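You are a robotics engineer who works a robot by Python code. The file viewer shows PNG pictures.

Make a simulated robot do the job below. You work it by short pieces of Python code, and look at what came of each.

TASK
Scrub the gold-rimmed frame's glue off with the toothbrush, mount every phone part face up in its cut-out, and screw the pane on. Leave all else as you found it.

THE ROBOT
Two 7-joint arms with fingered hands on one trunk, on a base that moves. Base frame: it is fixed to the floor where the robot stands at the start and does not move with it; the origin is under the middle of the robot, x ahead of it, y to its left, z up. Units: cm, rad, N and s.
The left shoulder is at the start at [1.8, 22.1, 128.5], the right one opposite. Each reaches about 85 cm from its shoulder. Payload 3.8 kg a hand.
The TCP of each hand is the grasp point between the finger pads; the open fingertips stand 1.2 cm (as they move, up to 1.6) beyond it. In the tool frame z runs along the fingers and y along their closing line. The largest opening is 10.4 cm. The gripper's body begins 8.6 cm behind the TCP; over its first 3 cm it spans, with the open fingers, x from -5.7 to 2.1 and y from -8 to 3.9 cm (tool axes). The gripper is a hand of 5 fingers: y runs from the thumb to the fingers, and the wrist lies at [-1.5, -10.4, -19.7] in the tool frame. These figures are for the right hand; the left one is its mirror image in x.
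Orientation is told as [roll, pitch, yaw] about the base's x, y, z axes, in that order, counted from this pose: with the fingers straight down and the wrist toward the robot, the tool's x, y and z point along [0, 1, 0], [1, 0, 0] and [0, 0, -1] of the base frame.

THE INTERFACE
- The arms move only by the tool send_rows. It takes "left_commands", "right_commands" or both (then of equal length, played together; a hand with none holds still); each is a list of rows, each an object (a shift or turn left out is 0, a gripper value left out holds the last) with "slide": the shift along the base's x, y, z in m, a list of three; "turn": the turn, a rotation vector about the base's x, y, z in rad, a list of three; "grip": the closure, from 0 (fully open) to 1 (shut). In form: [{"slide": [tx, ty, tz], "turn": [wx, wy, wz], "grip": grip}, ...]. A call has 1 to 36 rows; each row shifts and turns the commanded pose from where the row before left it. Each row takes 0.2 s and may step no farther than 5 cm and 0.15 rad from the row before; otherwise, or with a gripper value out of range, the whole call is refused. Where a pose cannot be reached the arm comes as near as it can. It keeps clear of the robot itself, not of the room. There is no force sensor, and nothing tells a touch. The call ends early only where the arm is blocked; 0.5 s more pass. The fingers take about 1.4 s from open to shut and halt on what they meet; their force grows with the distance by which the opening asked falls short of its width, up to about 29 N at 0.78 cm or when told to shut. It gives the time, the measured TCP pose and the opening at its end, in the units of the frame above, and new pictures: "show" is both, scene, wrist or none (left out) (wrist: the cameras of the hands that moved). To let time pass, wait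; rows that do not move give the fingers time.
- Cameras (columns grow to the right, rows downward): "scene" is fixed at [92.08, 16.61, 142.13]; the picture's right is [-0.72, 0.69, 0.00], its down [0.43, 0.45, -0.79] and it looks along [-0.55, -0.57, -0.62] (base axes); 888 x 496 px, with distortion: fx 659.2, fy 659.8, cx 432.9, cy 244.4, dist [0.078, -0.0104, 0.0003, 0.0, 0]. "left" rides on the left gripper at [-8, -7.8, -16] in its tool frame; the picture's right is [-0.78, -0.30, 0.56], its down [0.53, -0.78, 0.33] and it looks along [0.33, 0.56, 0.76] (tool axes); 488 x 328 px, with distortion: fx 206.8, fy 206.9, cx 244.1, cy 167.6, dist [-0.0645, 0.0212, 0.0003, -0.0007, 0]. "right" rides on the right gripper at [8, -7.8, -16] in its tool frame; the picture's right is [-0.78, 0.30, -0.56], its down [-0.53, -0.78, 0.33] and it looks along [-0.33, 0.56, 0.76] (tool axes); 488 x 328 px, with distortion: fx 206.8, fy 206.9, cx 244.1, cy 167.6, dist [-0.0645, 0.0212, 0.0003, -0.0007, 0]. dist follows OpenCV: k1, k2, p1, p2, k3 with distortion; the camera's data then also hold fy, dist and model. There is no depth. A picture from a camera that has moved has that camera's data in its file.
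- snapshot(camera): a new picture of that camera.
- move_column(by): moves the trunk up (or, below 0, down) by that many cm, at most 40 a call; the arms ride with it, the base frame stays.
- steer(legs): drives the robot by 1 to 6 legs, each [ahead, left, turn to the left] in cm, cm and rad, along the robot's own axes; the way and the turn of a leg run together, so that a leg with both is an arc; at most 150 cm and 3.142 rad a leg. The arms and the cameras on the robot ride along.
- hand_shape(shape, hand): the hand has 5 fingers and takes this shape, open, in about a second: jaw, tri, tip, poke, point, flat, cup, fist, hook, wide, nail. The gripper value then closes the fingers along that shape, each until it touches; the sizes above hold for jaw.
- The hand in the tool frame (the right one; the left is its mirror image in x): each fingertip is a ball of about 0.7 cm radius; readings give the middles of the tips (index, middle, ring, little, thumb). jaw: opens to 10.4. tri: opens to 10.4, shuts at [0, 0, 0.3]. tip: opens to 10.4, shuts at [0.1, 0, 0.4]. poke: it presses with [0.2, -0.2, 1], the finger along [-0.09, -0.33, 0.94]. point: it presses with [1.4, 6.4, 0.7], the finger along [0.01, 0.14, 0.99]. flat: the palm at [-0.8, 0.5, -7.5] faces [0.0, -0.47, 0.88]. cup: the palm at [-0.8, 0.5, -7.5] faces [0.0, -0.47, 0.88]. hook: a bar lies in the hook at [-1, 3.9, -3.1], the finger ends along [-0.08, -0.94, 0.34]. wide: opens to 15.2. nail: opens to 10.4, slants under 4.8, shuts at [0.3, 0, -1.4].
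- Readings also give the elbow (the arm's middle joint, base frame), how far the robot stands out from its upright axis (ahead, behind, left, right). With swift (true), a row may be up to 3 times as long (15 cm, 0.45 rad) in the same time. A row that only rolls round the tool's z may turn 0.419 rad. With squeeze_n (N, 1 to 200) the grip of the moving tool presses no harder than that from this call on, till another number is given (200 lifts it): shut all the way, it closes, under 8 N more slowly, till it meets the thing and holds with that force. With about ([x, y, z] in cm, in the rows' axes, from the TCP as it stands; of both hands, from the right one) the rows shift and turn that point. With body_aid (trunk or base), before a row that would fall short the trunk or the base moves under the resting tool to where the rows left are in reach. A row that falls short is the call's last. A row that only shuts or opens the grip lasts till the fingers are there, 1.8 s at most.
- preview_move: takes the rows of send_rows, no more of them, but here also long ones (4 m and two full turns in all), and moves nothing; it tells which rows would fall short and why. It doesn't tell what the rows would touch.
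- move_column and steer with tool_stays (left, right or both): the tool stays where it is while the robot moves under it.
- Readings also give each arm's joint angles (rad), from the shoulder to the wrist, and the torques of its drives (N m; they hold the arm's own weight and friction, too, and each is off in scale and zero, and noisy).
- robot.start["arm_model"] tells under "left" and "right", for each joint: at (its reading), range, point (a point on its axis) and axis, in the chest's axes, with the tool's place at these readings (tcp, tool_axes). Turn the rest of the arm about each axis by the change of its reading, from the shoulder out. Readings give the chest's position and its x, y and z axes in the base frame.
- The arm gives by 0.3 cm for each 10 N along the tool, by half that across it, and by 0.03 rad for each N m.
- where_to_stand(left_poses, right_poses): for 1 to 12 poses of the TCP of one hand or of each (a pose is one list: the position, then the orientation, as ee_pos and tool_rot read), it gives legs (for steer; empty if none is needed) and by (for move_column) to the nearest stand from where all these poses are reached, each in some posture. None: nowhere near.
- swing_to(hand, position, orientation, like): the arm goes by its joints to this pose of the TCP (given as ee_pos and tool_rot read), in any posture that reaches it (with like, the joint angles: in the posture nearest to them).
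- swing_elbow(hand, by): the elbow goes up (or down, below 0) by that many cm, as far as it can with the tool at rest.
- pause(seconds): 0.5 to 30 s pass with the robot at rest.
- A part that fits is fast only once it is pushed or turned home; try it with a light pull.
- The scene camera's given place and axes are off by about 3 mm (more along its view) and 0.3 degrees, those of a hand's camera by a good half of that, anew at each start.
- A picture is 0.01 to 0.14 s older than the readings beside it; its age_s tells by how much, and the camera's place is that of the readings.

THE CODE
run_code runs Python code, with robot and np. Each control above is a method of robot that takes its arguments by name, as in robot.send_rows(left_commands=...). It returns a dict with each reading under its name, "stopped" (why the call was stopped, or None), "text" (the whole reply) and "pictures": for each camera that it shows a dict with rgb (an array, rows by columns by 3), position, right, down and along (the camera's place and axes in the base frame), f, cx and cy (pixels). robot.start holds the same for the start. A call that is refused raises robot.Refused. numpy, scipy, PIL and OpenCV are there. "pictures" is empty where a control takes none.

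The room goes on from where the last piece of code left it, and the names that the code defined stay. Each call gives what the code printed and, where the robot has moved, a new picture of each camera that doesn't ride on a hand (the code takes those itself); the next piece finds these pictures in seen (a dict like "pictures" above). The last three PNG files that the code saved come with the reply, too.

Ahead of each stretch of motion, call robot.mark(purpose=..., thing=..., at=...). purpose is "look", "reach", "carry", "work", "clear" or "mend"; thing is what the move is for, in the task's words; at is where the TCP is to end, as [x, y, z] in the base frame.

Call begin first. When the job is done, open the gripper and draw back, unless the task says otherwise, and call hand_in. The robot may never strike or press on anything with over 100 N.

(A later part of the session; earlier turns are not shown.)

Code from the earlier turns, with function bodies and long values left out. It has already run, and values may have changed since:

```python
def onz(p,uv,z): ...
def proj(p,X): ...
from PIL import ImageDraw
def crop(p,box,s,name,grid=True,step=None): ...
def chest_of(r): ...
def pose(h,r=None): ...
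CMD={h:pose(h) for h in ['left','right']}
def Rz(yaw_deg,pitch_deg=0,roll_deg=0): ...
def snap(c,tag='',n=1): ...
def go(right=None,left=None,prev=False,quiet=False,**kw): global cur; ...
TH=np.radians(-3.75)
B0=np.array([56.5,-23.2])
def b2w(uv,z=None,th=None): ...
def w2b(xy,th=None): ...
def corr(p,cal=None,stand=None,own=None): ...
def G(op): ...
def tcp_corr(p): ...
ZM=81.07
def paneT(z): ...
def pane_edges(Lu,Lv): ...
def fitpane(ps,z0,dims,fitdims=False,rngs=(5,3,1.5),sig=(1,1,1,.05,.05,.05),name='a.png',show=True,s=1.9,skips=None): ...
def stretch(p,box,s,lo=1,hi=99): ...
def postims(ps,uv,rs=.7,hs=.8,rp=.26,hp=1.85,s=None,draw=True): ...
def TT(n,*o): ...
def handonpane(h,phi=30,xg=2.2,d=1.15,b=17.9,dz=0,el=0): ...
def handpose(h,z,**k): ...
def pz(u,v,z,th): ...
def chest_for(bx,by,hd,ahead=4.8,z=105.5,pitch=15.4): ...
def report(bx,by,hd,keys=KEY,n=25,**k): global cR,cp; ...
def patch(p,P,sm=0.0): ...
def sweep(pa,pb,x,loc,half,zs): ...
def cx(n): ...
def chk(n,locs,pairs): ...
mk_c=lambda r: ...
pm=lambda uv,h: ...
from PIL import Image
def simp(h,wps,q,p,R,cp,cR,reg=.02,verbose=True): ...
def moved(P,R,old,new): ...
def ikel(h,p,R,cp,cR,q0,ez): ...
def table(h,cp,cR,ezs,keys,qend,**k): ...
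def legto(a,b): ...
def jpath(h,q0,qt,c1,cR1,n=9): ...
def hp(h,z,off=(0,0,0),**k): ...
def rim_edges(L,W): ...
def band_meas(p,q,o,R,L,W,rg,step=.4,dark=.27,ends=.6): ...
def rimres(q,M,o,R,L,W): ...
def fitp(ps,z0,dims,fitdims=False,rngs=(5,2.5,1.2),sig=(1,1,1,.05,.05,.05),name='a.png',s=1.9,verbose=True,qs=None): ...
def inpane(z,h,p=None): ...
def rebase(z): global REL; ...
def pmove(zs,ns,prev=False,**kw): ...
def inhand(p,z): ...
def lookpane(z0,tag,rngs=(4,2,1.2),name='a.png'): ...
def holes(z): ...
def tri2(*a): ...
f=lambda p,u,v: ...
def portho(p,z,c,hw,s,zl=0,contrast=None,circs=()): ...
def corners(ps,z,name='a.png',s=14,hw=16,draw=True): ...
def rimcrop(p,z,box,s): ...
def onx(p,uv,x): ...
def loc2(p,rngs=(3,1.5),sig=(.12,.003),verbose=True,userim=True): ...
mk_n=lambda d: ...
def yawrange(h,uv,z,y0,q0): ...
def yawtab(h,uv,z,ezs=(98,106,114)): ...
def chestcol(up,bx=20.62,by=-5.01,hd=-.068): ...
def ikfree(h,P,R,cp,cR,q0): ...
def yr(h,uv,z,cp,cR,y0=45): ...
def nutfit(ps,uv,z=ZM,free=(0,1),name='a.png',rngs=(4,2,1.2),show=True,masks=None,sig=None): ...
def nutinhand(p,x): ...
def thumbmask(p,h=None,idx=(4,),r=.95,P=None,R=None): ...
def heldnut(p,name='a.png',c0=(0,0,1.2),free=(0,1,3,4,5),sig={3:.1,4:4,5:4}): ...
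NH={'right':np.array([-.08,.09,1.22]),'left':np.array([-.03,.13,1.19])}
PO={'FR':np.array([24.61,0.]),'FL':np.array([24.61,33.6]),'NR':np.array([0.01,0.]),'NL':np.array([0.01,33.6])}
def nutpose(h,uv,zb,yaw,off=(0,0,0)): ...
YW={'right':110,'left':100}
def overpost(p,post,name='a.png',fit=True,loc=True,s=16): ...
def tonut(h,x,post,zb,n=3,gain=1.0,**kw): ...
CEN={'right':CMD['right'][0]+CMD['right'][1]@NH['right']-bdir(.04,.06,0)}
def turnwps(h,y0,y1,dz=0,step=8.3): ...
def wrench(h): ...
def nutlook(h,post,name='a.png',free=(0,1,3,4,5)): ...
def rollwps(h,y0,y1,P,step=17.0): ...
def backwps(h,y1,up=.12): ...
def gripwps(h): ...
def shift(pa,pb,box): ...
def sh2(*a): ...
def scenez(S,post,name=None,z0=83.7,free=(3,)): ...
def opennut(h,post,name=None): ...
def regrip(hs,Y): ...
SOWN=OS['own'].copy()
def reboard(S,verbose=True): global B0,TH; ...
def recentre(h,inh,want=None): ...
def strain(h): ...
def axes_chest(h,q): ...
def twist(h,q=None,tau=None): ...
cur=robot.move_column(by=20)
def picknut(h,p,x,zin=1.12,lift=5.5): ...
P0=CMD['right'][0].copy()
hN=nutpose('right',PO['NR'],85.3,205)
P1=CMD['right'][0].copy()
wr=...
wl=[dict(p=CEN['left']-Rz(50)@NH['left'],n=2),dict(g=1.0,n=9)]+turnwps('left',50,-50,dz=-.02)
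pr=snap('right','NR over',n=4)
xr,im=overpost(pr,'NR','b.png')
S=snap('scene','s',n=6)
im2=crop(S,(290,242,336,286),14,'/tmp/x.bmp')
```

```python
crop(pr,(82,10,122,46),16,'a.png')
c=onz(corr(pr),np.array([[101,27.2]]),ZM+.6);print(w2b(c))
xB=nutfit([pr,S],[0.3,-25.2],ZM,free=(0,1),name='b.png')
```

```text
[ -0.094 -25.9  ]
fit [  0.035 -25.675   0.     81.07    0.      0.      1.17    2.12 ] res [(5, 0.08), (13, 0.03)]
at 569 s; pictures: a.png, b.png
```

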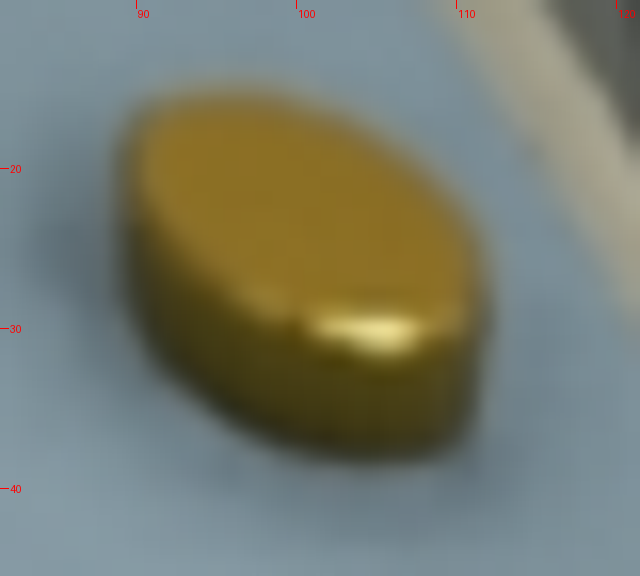

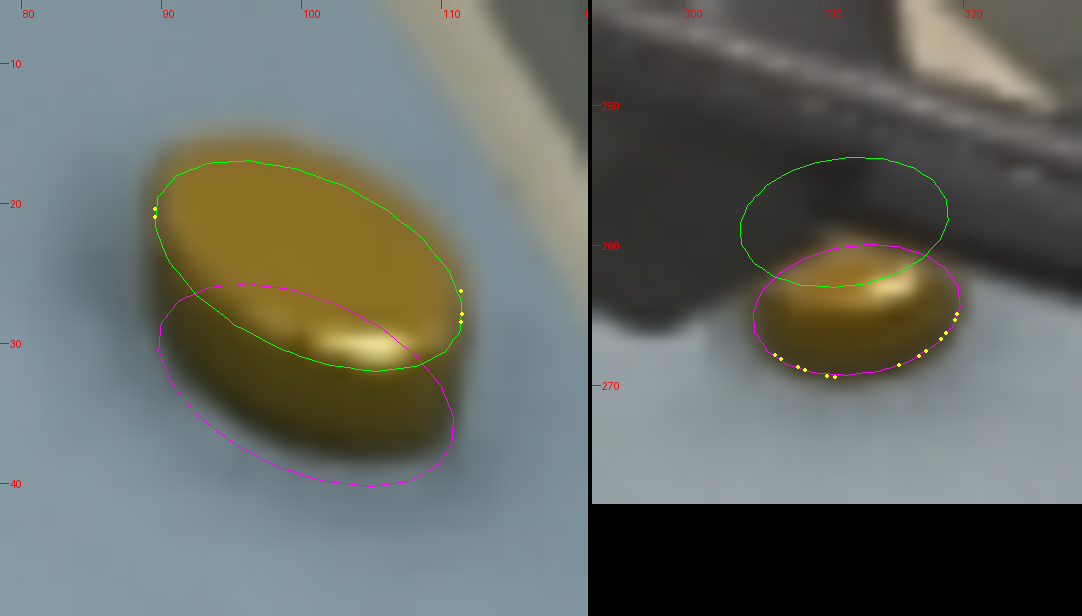

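```python
NH['right']=np.array([0,0.02,1.17])
hB=nutpose('right',xB[:2],ZM,10,off=(0,0,2.2))
P1=CMD['right'][0].copy()
wr=[dict(p=P1+[0,0,2],n=2,g=G(2.0))]+[dict(p=P1+[0,0,2]+(hB['p']+[0,0,2.5]-P1-[0,0,2])*s+[0,0,1.0*np.sin(np.pi*s)],R=Rz(205-195*s),n=6,g=G(3.7)) for s in (.25,.5,.75,1)]+[dict(p=hB['p'],n=3)]
wl=turnwps('left',-50,-95,dz=-.01)
robot.mark(purpose='mend',thing='last cap nut',at=[float(v) for v in np.round(hB['p'],1)])
go(right=wr,left=wl)
YW['right']=10
xl,pl=nutlook('left','NL','a.png');print(twist('left'),strain('left'))
pr=snap('right','B hover',n=6)
xB=nutfit([pr],xB[:2],ZM,free=(0,1),name='b.png',masks={0:thumbmask(pr,r=.8)});print(nutinhand(pr,xB))
xB2=nutfit([pr],xB[:2],ZM,free=(0,1,3),show=False,masks={0:thumbmask(pr,r=.8)});print(nutinhand(pr,xB2))
```

```text
right t 575.2 pos [ 53.65 -48.65  84.87] err [0.12 0.21 0.43] rpy [ 0.2 -0.2 10.1] open 3.62 elbow [19.16, -56.54, 126.08] q [0.956, 1.676, -1.646, 1.955, 1.018, -0.243, 0.394] chest [19.1, -4.89, 126.3]
left t 575.2 pos [59.26 10.25 84.79] err [-0.1  -0.    0.43] rpy [ -0.2  -0.2 -94.8] open 0.83 elbow [41.65, 40.07, 121.29] q [1.367, 1.093, -1.918, 1.801, 2.03, -0.705, -1.267] chest [19.1, -4.89, 126.3]
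loc left 199 44 res 0.10 0.06 [-0.1   0.12  0.22] [0.08 0.15 0.08]
fit [-0.022 33.692  0.    83.747  0.122 -0.842  1.17   2.12 ] res [(19, 0.09)]
  in hand [0.02 0.09 1.12] axis in tool deg [ 1.2 -0.2]
  off [-0.03  0.09] tcp z 84.87 ([9.37, 0.23, 5.9, 2.61, 0.36, 0.55, -0.17], [[-0.97, 0.97, 0.44], [1.0, 1.01, 0.4], [-0.04, -1.18, 0.26]])
(0.204, [-0.89, 0.34, -0.04]) {'dy': np.float64(-0.04), 'thx': np.float64(-0.04), 'tau': -0.17, 'open': 0.83, 'err': [-0.1, -0.0, 0.43]}
fit [  0.19  -25.546   0.     81.07    0.      0.      1.17    2.12 ] res [(28, 0.1)]
[-0.04 -0.12  3.77]
fit [  0.239 -25.571   0.     80.974   0.      0.      1.17    2.12 ] res [(31, 0.1)]
[-0.07 -0.08  3.87]
at 575 s; pictures: scene, a.png, b.png
```

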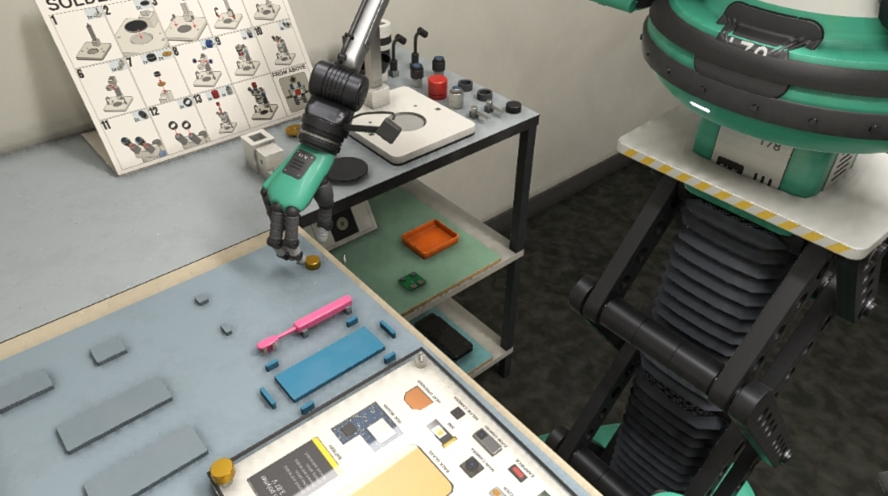

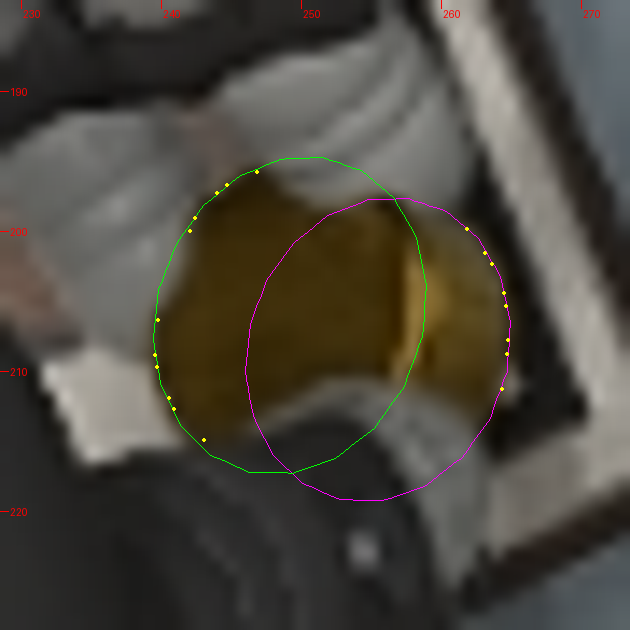

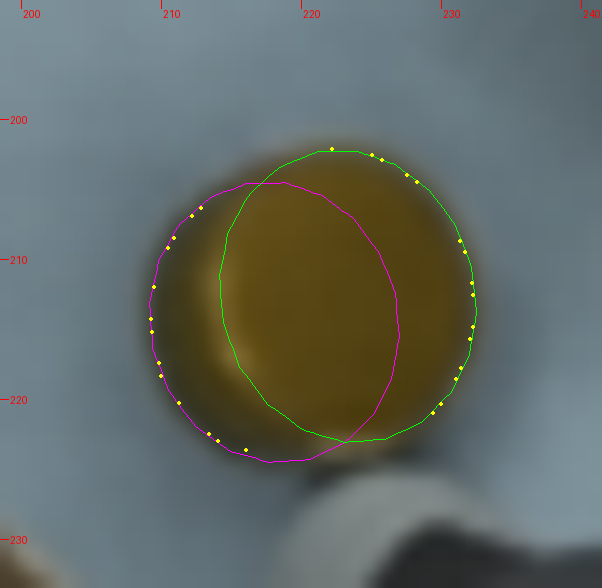

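```python
P,R=tcp_corr(pr);dR=R@(R.T@(b2w(xB[:2],ZM)-P)-[.0,.02,1.2]);P0=CMD['right'][0].copy();print(dR,P0+dR)
CEN['left']=CEN['left']+[0,0,.2]
wl=[dict(p=CEN['left']-Rz(-95)@NH['left'],n=3,g0=G(1.2),g=G(3.3))]
go(right=[dict(p=P0+dR*[1,1,.55],n=2),dict(p=P0+dR,n=3,g0=G(3.7),g=G(3.0))],left=wl)
pr=snap('right','B open',n=6)
xB=nutfit([pr],xB[:2],ZM,free=(0,1),name='b.png',masks={0:thumbmask(pr,r=.8)});print(nutinhand(pr,xB),cur['right_fingertips'])
xB2=nutfit([pr],xB[:2],ZM,free=(0,1,3),show=False,masks={0:thumbmask(pr,r=.8)});print(nutinhand(pr,xB2),wrench('right'))
xl,pl=opennut('left','NL','a.png')
x=nutfit([pl],PO['NL'],83.7,free=(0,1,3),show=False,rngs=(2.5,1.5,1),masks={0:thumbmask(pl,r=.8)})
S=snap('scene','s',n=4)
```

```text
[-0.127 -0.052 -2.571] [ 53.401 -48.915  81.869]
right t 576.7 pos [ 53.62 -48.83  82.21] err [0.22 0.08 0.34] rpy [ 0.2 -0.2 10.1] open 2.98 elbow [20.38, -56.8, 124.95] q [0.944, 1.618, -1.693, 1.894, 0.871, -0.194, 0.531] chest [19.12, -4.88, 126.3]
left t 576.7 pos [59.2  10.39 84.84] err [-0.16  0.14  0.28] rpy [ -0.2  -0.3 -94.8] open 3.26 elbow [41.22, 40.3, 121.61] q [1.37, 1.096, -1.916, 1.805, 2.028, -0.707, -1.267] chest [19.12, -4.88, 126.3]
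fit [  0.158 -25.556   0.     81.07    0.      0.      1.17    2.12 ] res [(25, 0.05)]
[ 0.07 -0.01  1.15] [[0.9, 2.23, 0.41], [-0.86, 2.16, 0.42], [-2.48, -0.69, -5.52], [-3.61, -0.8, -6.15], [-0.01, -2.18, 0.26]]
fit [  0.169 -25.573   0.     81.042   0.      0.      1.17    2.12 ] res [(25, 0.05)]
[ 0.06 -0.    1.17] ([4.22, 7.17, 5.42, 0.85, -0.08, 0.39, -0.05], [[0.9, 2.23, 0.41], [-0.86, 2.16, 0.42], [-0.01, -2.18, 0.26]])
loc left 204 42 res 0.10 0.08 [-0.06  0.15  0.15] [0.02 0.04 0.02]
fit [ 0.01  33.6    0.    83.678  0.     0.     1.17   2.12 ] res [(29, 0.11)]
  in hand [0.05 0.15 1.3 ] ([10.29, 0.48, 6.7, 1.85, 0.45, 0.3, -0.1], [[-0.79, 2.34, 0.45], [0.88, 2.25, 0.43], [-0.01, -2.35, 0.27]])
fit [-0.054 33.704  0.    83.846  0.     0.     1.17   2.12 ] res [(31, 0.08)]
at 577 s; pictures: scene, b.png, a.png
```

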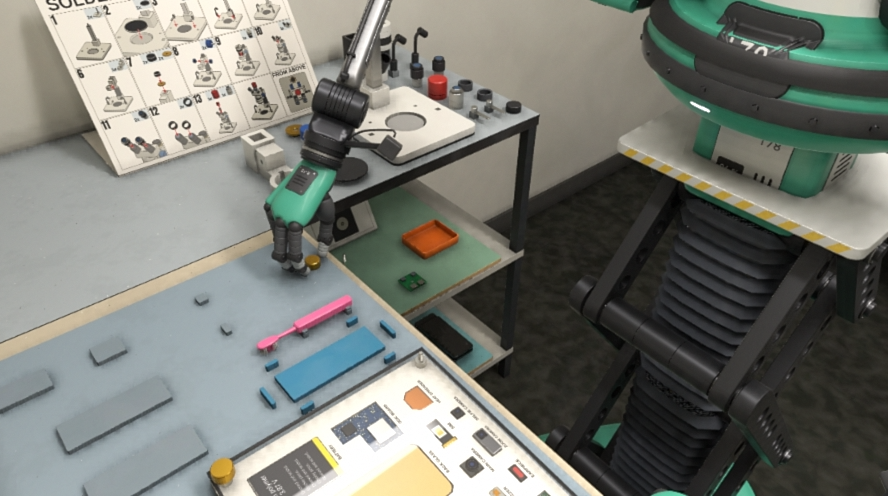

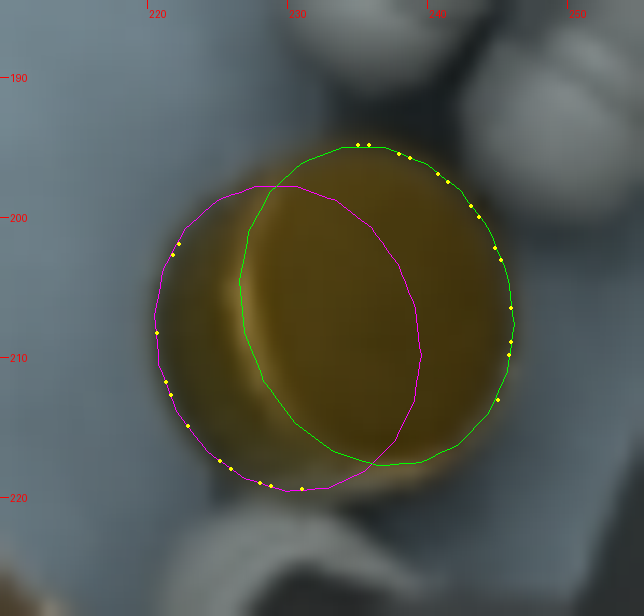

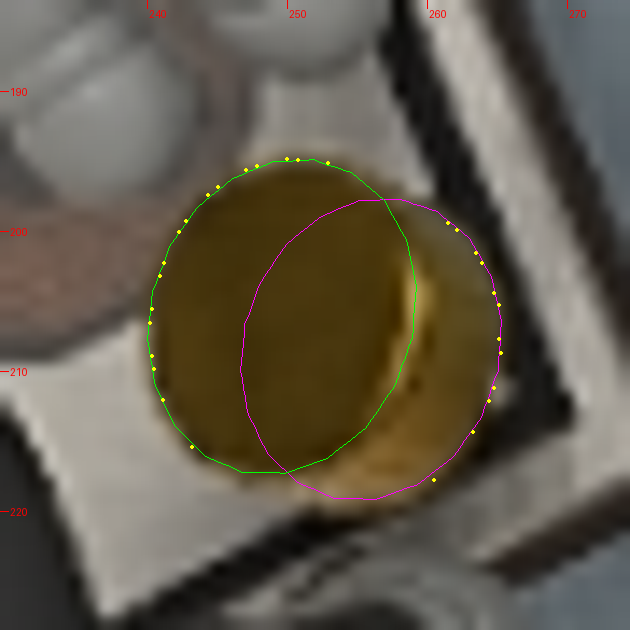

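```python
robot.mark(purpose='reach',thing='last cap nut',at=[float(v) for v in np.round(CMD['right'][0],1)])
go(right=[dict(g=1.0,n=1)],squeeze_n=7)
print(pose('right')[0][2]-ZM,cur['right_fingertips'])
pr=snap('right','B gripped',n=4);xr=heldnut(pr,'b.png',[0,0,1.16],free=(0,1,3))
```

```text
right t 577.5 pos [ 53.49 -48.8   82.31] err [0.09 0.11 0.44] rpy [ 0.1  0.1 10.2] open 1.73 elbow [20.38, -56.8, 124.95] q [0.944, 1.62, -1.691, 1.895, 0.876, -0.197, 0.524] chest [19.09, -4.87, 126.3]
1.240000000000009 [[0.89, 1.41, 0.41], [-0.92, 1.35, 0.34], [-2.48, -0.69, -5.52], [-3.61, -0.8, -6.15], [0.04, -2.21, 0.26]]
fit [ -0.081 -25.616   0.     81.034   0.      0.      1.17    2.12 ] res [(23, 0.1)]
  in hand [ 0.02 -0.13  1.16] axis in tool deg [-0.1  0. ]
at 578 s; pictures: scene, b.png
```

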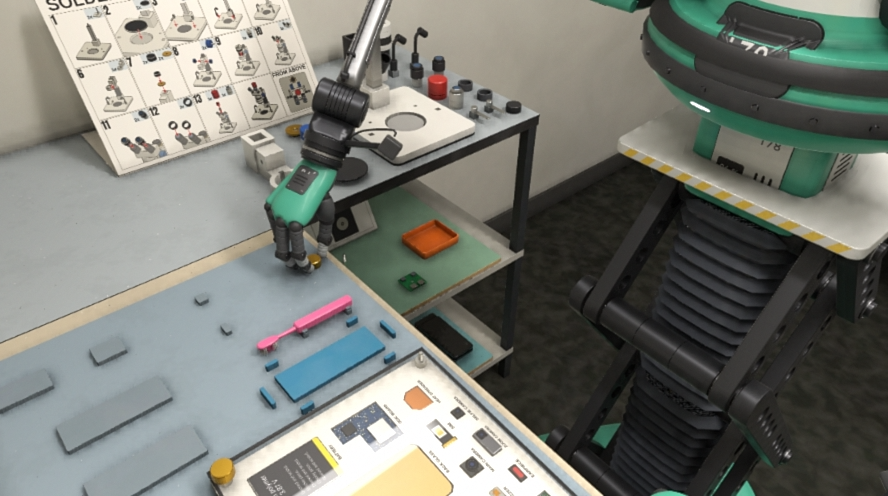

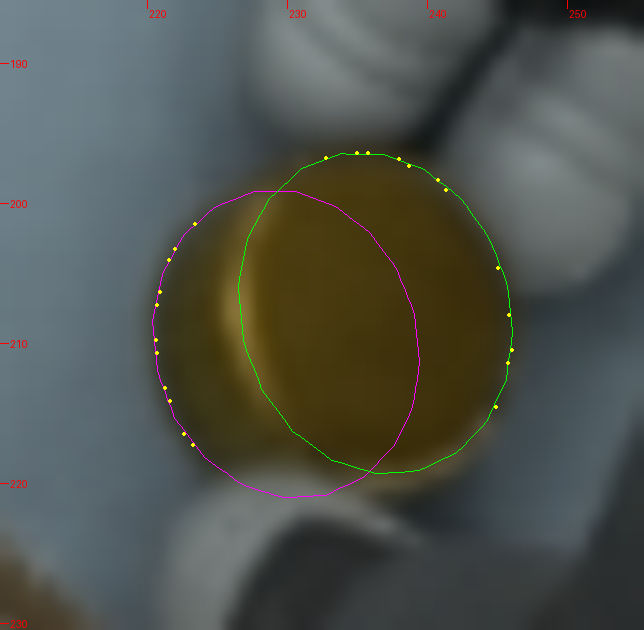

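```python
go(right=[dict(p=CMD['right'][0]+[0,0,.1],n=1),dict(n=3)])
print(pose('right')[0][2]-ZM,cur['right_fingertips'])
pr=snap('right','B gripped',n=4);xr=heldnut(pr,'b.png',[0,0,1.18],free=(0,1,3,4,5))
```

```text
right t 578.9 pos [ 53.63 -48.81  82.29] err [0.23 0.1  0.32] rpy [ 0.2  0.1 10.1] open 1.19 elbow [20.38, -56.8, 124.95] q [0.944, 1.618, -1.689, 1.894, 0.885, -0.197, 0.517] chest [19.11, -4.88, 126.3]
1.220000000000013 [[0.84, 1.13, 0.41], [-0.9, 1.1, 0.41], [-2.45, -0.7, -6.26], [-3.59, -0.67, -6.79], [-0.01, -1.72, 0.4]]
fit [ -0.017 -25.862   0.     81.159  -0.518  -0.005   1.17    2.12 ] res [(19, 0.06)]
  in hand [-0.04 -0.23  1.18] axis in tool deg [-0.6 -0.1]
at 579 s; pictures: scene, b.png
```

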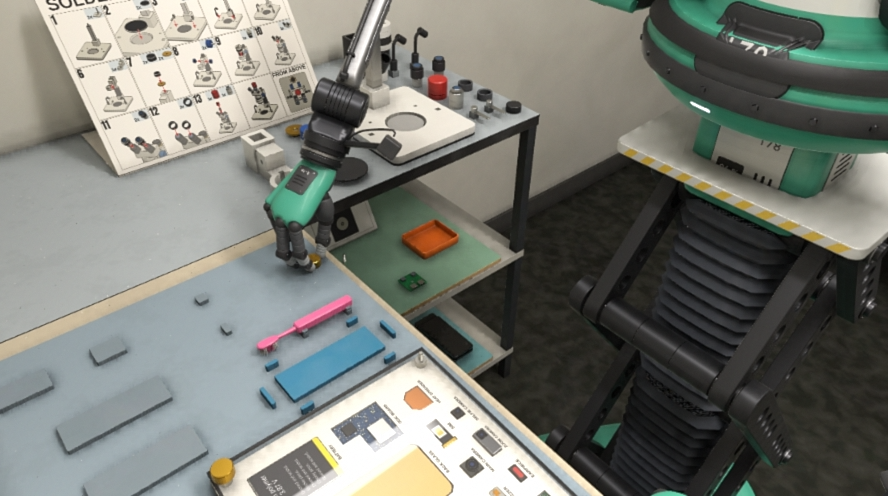

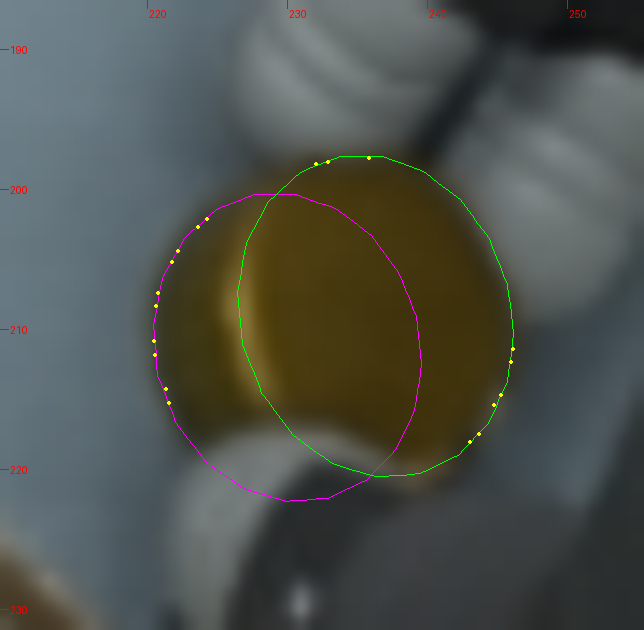

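```python
robot.mark(purpose='carry',thing='last cap nut',at=[float(v) for v in np.round(b2w(PO['NR'],86.7),1)])
Pl=CEN['left']+[0,0,NH['left'][2]+.1]
wl=rollwps('left',-95,50,Pl)+[dict(p=CEN['left']-Rz(50)@NH['left'],n=2,g0=G(3.3),g=G(2.7))];YW['left']=50
go(right=[dict(p=CMD['right'][0]+[0,0,.6],n=2)],left=wl)
print(pose('right')[0][2]-ZM,cur['right_fingertips'])
pr=snap('right','B lifted',n=4);xr=heldnut(pr,'b.png',[0,-.2,1.18],free=(0,1,3,4,5))
xl,pl=opennut('left','NL','a.png')
```

```text
right t 582.2 pos [ 53.63 -48.9   82.85] err [0.23 0.01 0.28] rpy [ 0.2 -0.1 10.2] open 1.18 elbow [20.12, -56.75, 125.14] q [0.944, 1.635, -1.677, 1.911, 0.918, -0.206, 0.485] chest [18.98, -4.97, 126.19]
left t 582.2 pos [59.05 10.13 84.96] err [-0.22  0.    0.4 ] rpy [-0.2  0.1 50.3] open 2.8 elbow [43.22, 34.36, 111.33] q [0.888, 0.798, -1.501, 2.072, 0.403, -1.827, 2.225] chest [18.98, -4.97, 126.19]
1.7800000000000011 [[0.84, 1.13, 0.41], [-0.9, 1.1, 0.41], [-2.57, -0.31, -6.58], [-3.59, -0.47, -7.11], [-0.09, -1.75, 0.25]]
fit [  0.038 -25.818   0.     81.611   0.034   0.492   1.17    2.12 ] res [(26, 0.11)]
  in hand [-0.03 -0.22  1.2 ] axis in tool deg [ 0.1 -0.6]
loc left 150 76 res 0.16 0.19 [-0.03 -0.06  0.26] [0.62 0.01 0.02]
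fit [ 0.01  33.6    0.    83.641  0.     0.     1.17   2.12 ] res [(13, 0.1)]
  in hand [-0.    0.1   1.42] ([8.8, 0.3, 5.56, 4.66, -0.58, -0.16, -0.05], [[-0.77, 2.07, 0.34], [0.88, 2.06, 0.46], [0.02, -2.08, 0.28]])
at 582 s; pictures: scene, b.png, a.png
```

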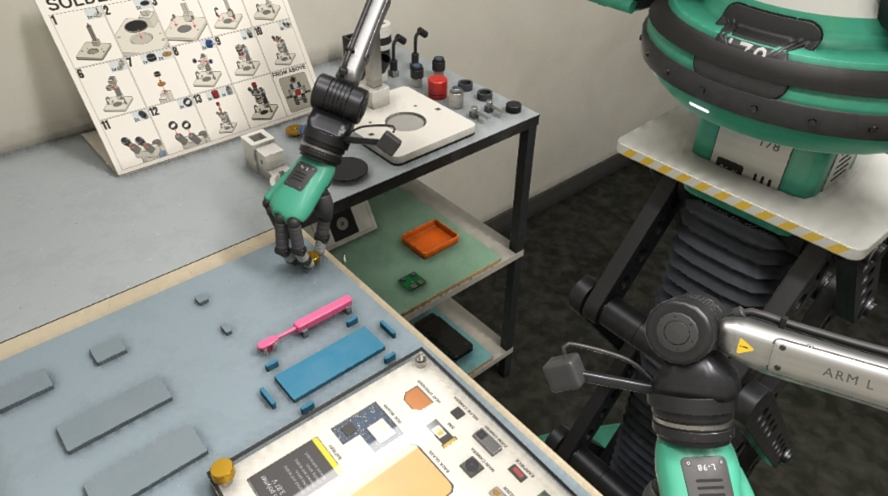

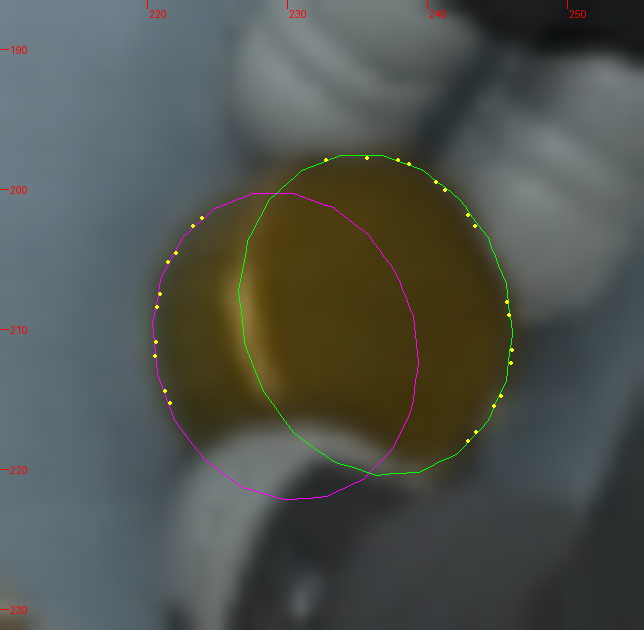

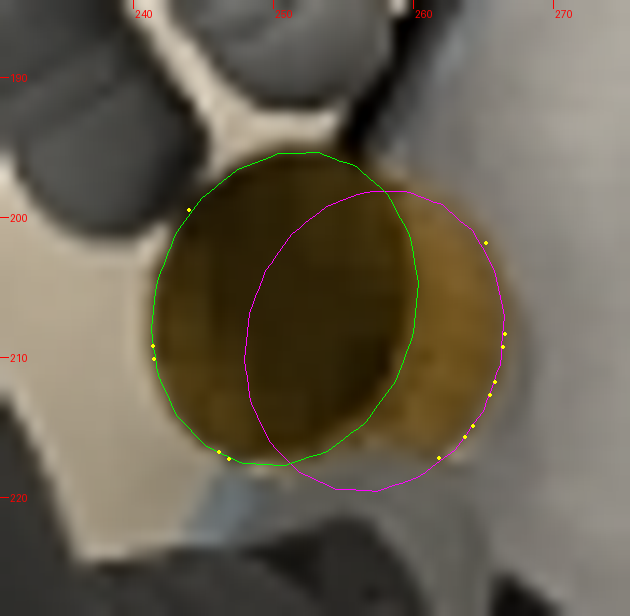

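```python
S=snap('scene','s',n=4);b0,th0=B0.copy(),TH;reboard(S);print(B0-b0,np.degrees(TH-th0))
if np.linalg.norm(B0-b0)<.06 and abs(np.degrees(TH-th0))<.08: B0,TH=b0,th0
NH['right']=np.array([-.03,-.22,1.2])
hN=nutpose('right',PO['NR'],84.65,205,off=(-.12,-.05,0))
P1=CMD['right'][0]+[0,0,3.2]
wr=[dict(p=P1,n=3)]+[dict(p=P1+(hN['p']+[0,0,.5]-P1)*s+[0,0,.5*np.sin(np.pi*s)],R=Rz(10+195*s),n=7) for s in (.25,.5,.75,1)]+[dict(p=hN['p'],n=2)]
r=go(right=wr,prev=True)
if 'every row' in r['text']:
    go(right=wr);YW['right']=205
    print(cur['right_fingertips'])
    pr=snap('right','NR over',n=4);xr,im=overpost(pr,'NR','b.png')
```

```text
board 158 59 res 0.10 shift [-0.54 -0.09] turn deg -1.42
[-0.009  0.008] 0.031363739143391446
preview 33 every row is in reach
right fingertips at the last pose, as now bent (base frame): [[55.2, -24.6, 85.7], [54.4, -23.0, 85.7], [55.1, -20.9, 92.7], [54.7, -19.7, 93.2], [57.4, -22.5, 85.8]]
right t 589.2 pos [ 55.75 -23.36  86.24] err [0.08 0.11 0.39] rpy [   0.2   -0.3 -155. ] open 1.17 elbow [45.4, -41.68, 117.28] q [1.29, 0.545, -1.728, 1.539, 1.623, -1.81, -2.599] chest [19.05, -5.01, 126.16]
[[0.83, 1.04, 0.46], [-0.69, 1.13, 0.36], [-2.57, -0.31, -6.58], [-3.59, -0.47, -7.11], [-0.09, -1.75, 0.25]]
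loc right 57 17 res 0.07 0.20 [ 0.06 -0.07  0.06] [-0.1   0.01  0.2 ]
fit [ 0.119 -0.083  0.    85.007  0.     0.     1.17   2.12 ] res [(10, 0.07)]
  in hand [-0.04 -0.26  1.2 ] axis in tool deg [-0.3 -0.4]
  nut - post [ 0.11 -0.08] bottom z 85.01
at 589 s; pictures: scene, b.png
```

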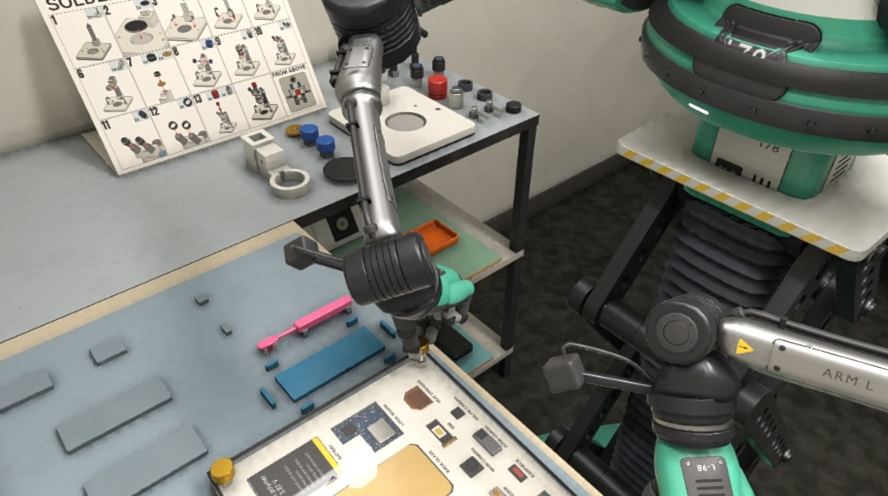

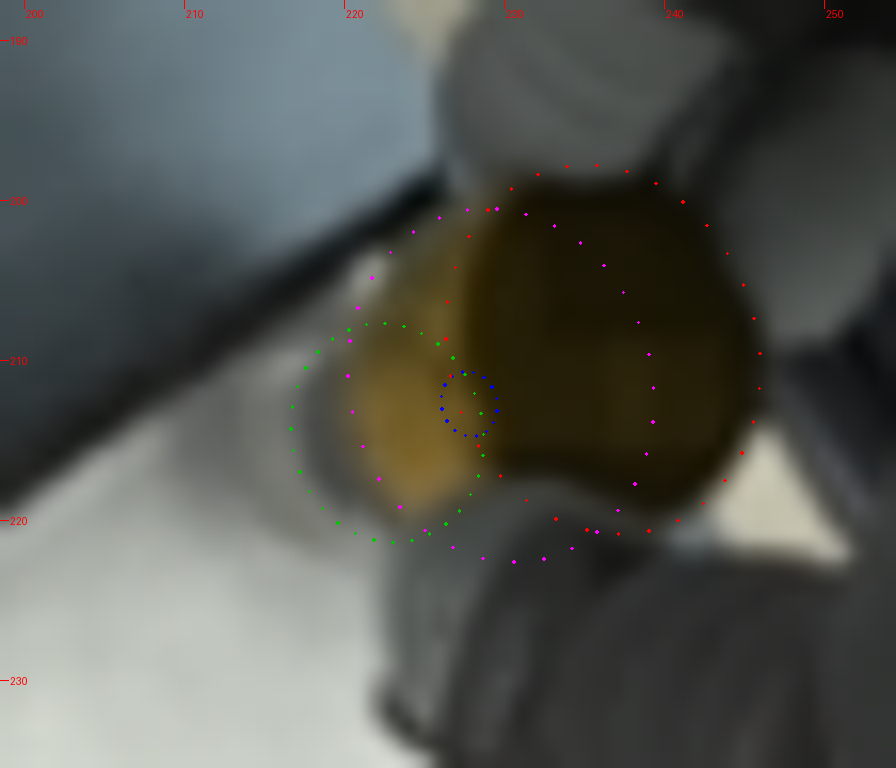

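```python
robot.mark(purpose='work',thing='cap nut on the near right post',at=[float(v) for v in np.round(b2w(PO['NR'],84.8),1)])
tonut('right',xr,'NR',84.48,n=3)
pr=snap('right','NR over',n=6);xr,im=overpost(pr,'NR','b.png')
S=snap('scene','s',n=6);S['own']=SOWN.copy();q=corr(S)
box=(402,332,442,372);s=18;im=crop(S,box,s,'/tmp/x.bmp');d=ImageDraw.Draw(im);t=np.linspace(0,2*np.pi,33);C=np.c_[np.cos(t),np.sin(t)]
for Pw,col in ((b2w(PO['NR']+.7*C,83.28),(0,200,0)),(b2w(xr[:2]+1.06*C,xr[3]),(255,0,255)),(b2w(xr[:2]+1.06*C,xr[3]+1.17),(255,0,0)),(b2w(PO['NR']+.2*C[::2],84.33),(0,0,255))):
    for a,b in (proj(q,Pw)-box[:2]+.5)*s: d.ellipse([a-1.3,b-1.3,a+1.3,b+1.3],fill=col)
im.save('a.png');print(wrench('right'))
```

```text
right t 590.2 pos [ 55.65 -23.23  85.52] err [0.08 0.15 0.2 ] rpy [   0.2   -0.3 -155.2] open 1.17 elbow [45.57, -41.35, 116.77] q [1.279, 0.538, -1.73, 1.527, 1.616, -1.801, -2.602] chest [19.05, -4.99, 126.16]
loc right 55 18 res 0.06 0.13 [-0.05 -0.02  0.12] [-0.05  0.05  0.02]
fit [ 0.046  0.052  0.    84.397  0.     0.     1.17   2.12 ] res [(11, 0.09)]
  in hand [-0.05 -0.28  1.2 ] axis in tool deg [-0.2 -0.4]
  nut - post [0.04 0.05] bottom z 84.40
([12.54, 0.12, 7.03, 1.51, 0.31, -0.62, -0.01], [[0.83, 1.04, 0.46], [-0.69, 1.13, 0.36], [-0.09, -1.75, 0.25]])
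at 590 s; pictures: scene, b.png, a.png
```

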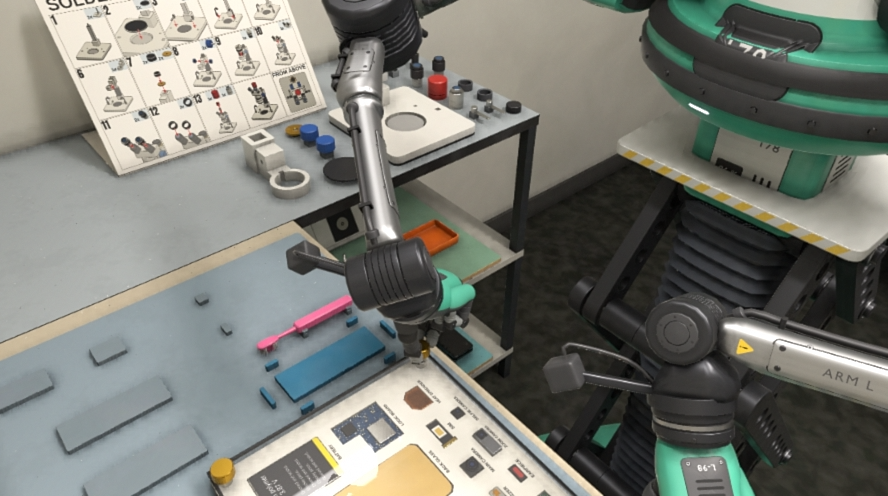

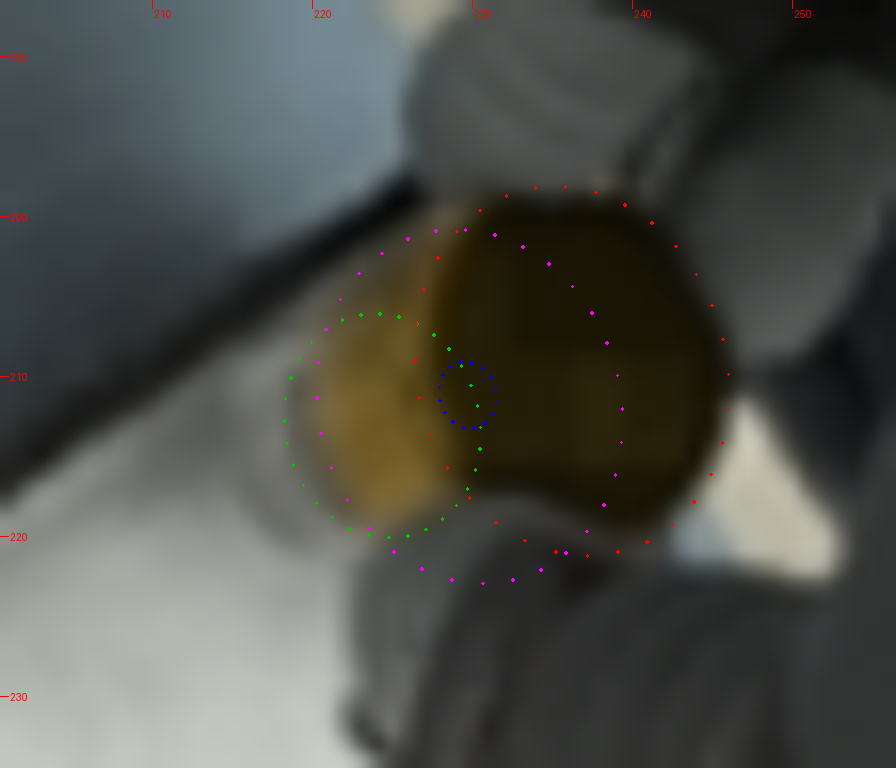

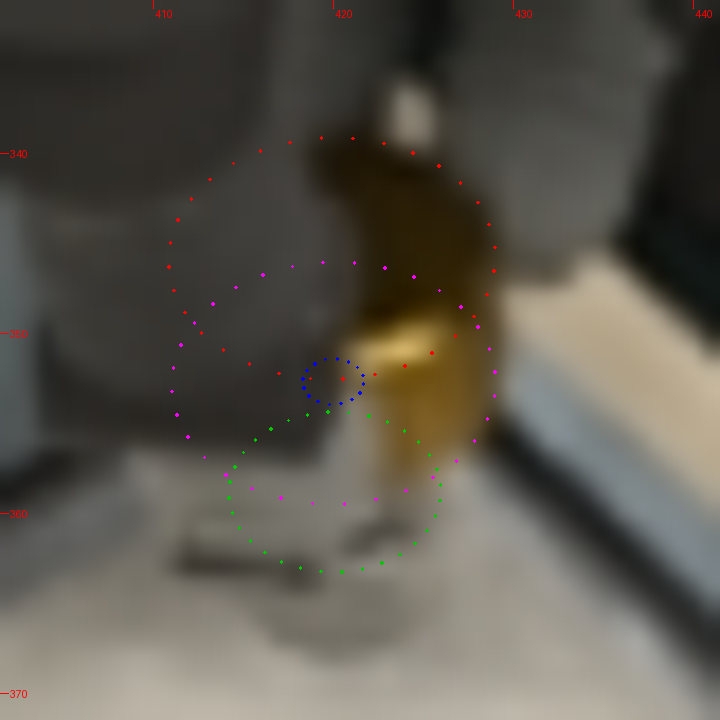

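```python
tonut('right',xr,'NR',83.72,n=5,gain=.6)
pr=snap('right','NR on',n=6);xr,im=overpost(pr,'NR','b.png')
x=heldnut(pr,'a.png',[-.05,-.27,1.2])
print(wrench('right'),twist('right'),strain('right'))
```

```text
right t 591.5 pos [ 55.76 -23.31  85.  ] err [0.21 0.1  0.35] rpy [   0.3   -0.3 -155.2] open 0.92 elbow [45.4, -41.42, 116.52] q [1.271, 0.532, -1.733, 1.515, 1.607, -1.792, -2.608] chest [19.01, -4.97, 126.17]
loc right 44 16 res 0.05 0.09 [ 0.11  0.02 -0.03] [-0.11  0.01  0.07]
fit [ 0.012  0.041  0.    83.835  0.     0.     1.17   2.12 ] res [(13, 0.07)]
  in hand [-0.06 -0.24  1.2 ] axis in tool deg [-0.3 -0.3]
  nut - post [0.   0.04] bottom z 83.84
fit [ 0.011  0.044  0.    83.829 -0.56  -0.082  1.17   2.12 ] res [(14, 0.08)]
  in hand [-0.07 -0.24  1.21] axis in tool deg [ 0.2 -0. ]
([11.98, -0.31, 6.17, 0.76, 0.01, -0.24, -0.03], [[0.83, 1.04, 0.46], [-0.89, 1.09, 0.4], [0.02, -1.93, 0.42]]) (-0.071, [-0.21, 0.08, -0.1]) {'dy': np.float64(-0.05), 'thx': np.float64(0.02), 'tau': -0.03, 'open': 0.92, 'err': [0.21, 0.1, 0.35]}
at 592 s; pictures: scene, b.png, a.png
```

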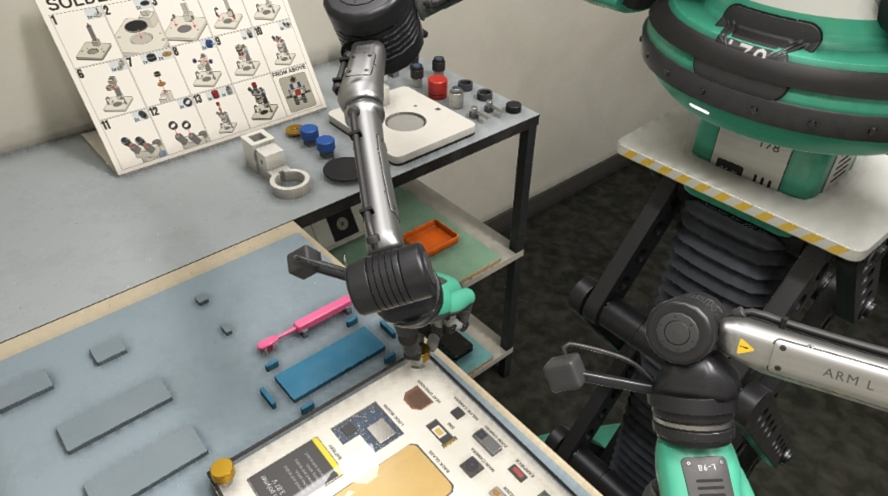

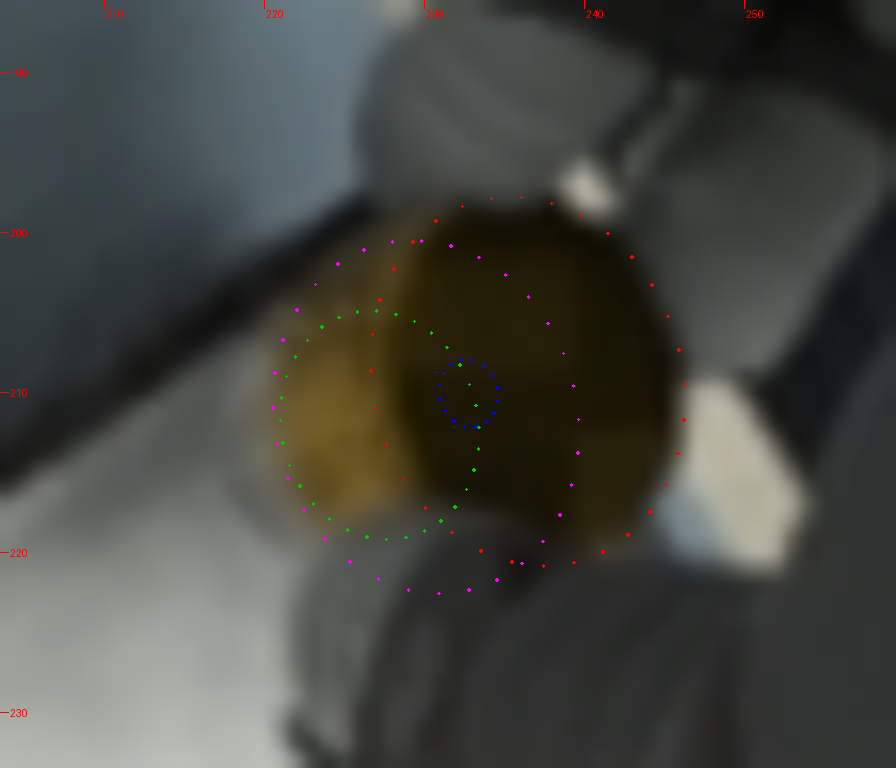

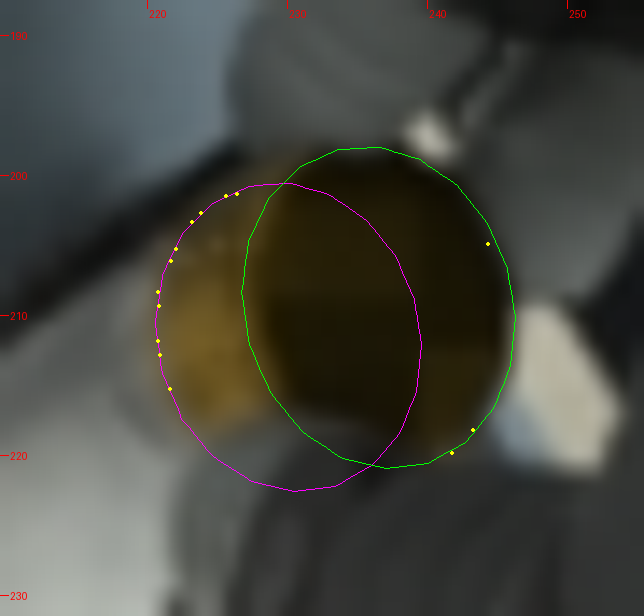

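```python
NH['right']=np.array([-.06,-.24,1.2])
CEN['right']=CMD['right'][0]+CMD['right'][1]@NH['right']+[0,0,-.05]
wr=turnwps('right',205,-50,dz=-.09)
r=go(right=wr,prev=True)
if 'every row' in r['text']:
    go(right=wr)
    xr,pr=nutlook('right','NR');print(twist('right'),strain('right'))
```

```text
preview 31 every row is in reach
right fingertips at the last pose, as now bent (base frame): [[57.4, -23.6, 84.4], [56.1, -24.7, 84.4], [53.9, -24.6, 91.4], [52.9, -25.3, 91.9], [55.0, -21.9, 84.4]]
right t 598.2 pos [ 56.01 -23.45  84.84] err [ 0.07 -0.05  0.33] rpy [  0.2  -0.2 -50.3] open 1.03 elbow [33.43, -45.78, 106.27] q [0.6, 0.733, -1.237, 2.107, 0.159, -1.857, 1.958] chest [19.03, -4.99, 126.18]
loc right 211 18 res 0.14 0.11 [0.1  0.01 0.01] [0.05 0.14 0.04]
fit [ 0.066 -0.046  0.    83.743  0.078 -0.977  1.17   2.12 ] res [(28, 0.1)]
  in hand [-0.1  -0.2   1.18] axis in tool deg [0.6 0.5]
  off [ 0.06 -0.05] tcp z 84.92 ([8.74, 1.2, 5.19, 4.39, -0.88, 0.05, 0.09], [[0.9, 1.13, 0.38], [-0.89, 1.09, 0.4], [-0.1, -1.82, 0.44]])
(-0.029, [-0.81, 0.36, -0.16]) {'dy': np.float64(0.04), 'thx': np.float64(-0.1), 'tau': 0.09, 'open': 1.03, 'err': [0.07, -0.05, 0.33]}
at 598 s; pictures: scene, a.png
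```

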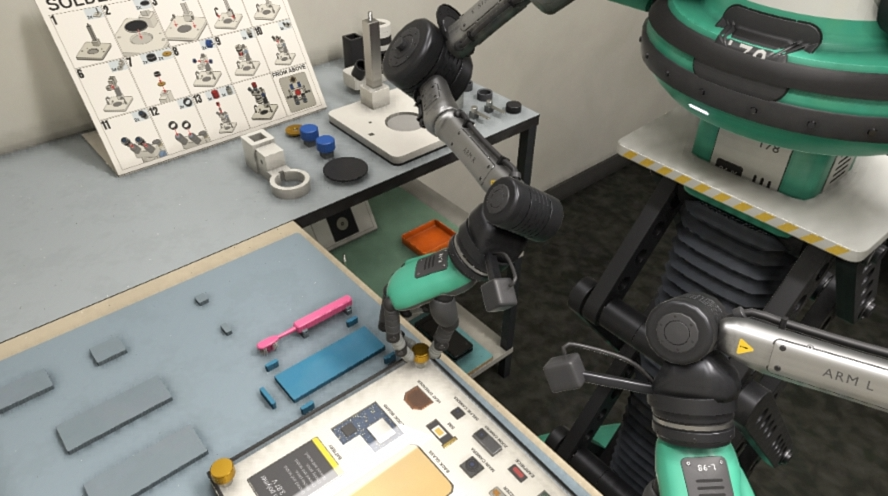

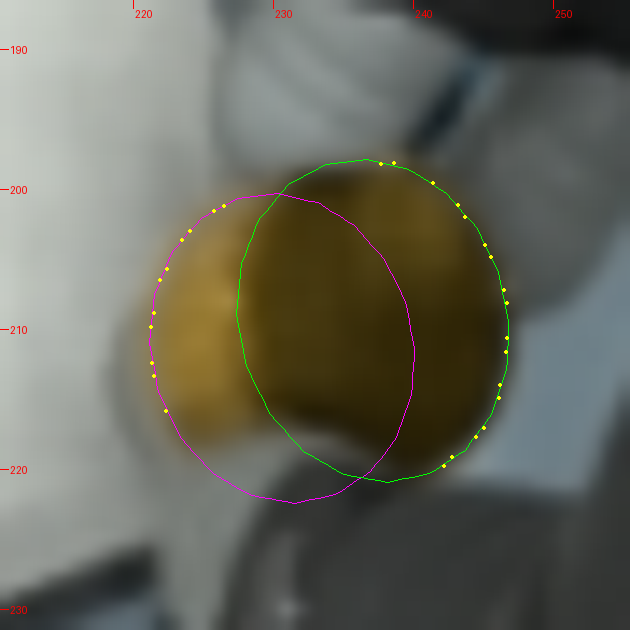

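```python
CEN['right']=CEN['right']+[0,0,-.0];NH['right']=np.array([-.02,.03,1.15])
wr=backwps('right',205);wr[0]['g0']=G(1.6);wr[-1]['g']=G(2.7)
CEN['left']=CEN['left']+[0,0,-.22]
wl=[dict(p=CEN['left']-Rz(50)@NH['left'],n=3)]
go(right=wr,left=wl)
xr,pr=opennut('right','NR','b.png');xl,pl=opennut('left','NL','a.png')
S=snap('scene','s',n=4)
```

```text
right t 602.9 pos [ 55.89 -23.08  84.71] err [0.11 0.18 0.25] rpy [   0.    -0.3 -155.3] open 2.74 elbow [46.25, -41.08, 117.9] q [1.34, 0.513, -1.831, 1.501, 1.679, -1.731, -2.62] chest [19.03, -4.99, 126.11]
left t 602.9 pos [59.12 10.16 84.73] err [-0.15  0.03  0.39] rpy [-0.2  0.  50.3] open 2.59 elbow [43.06, 34.34, 111.01] q [0.887, 0.798, -1.501, 2.072, 0.4, -1.829, 2.225] chest [19.03, -4.99, 126.11]
loc right 49 18 res 0.06 0.16 [ 0.1  -0.03  0.06] [-0.13  0.02  0.06]
fit [ 0.01   0.     0.    83.798  0.     0.     1.17   2.12 ] res [(14, 0.11)]
  in hand [ 0.02 -0.04  0.99] ([13.21, 0.32, 6.5, 1.39, 0.34, -0.65, 0.04], [[0.87, 2.04, 0.38], [-0.8, 2.09, 0.34], [-0.01, -2.25, 0.32]])
loc left 151 76 res 0.15 0.22 [ 0.04 -0.05  0.24] [ 0.68  0.04 -0.01]
fit [ 0.01  33.6    0.    83.646  0.     0.     1.17   2.12 ] res [(19, 0.12)]
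  in hand [0.02 0.09 1.23] ([7.74, 0.71, 5.39, 3.91, -0.18, 0.12, -0.03], [[-0.84, 2.08, 0.38], [0.83, 2.0, 0.39], [0.0, -2.15, 0.26]])
at 603 s; pictures: scene, b.png, a.png
```

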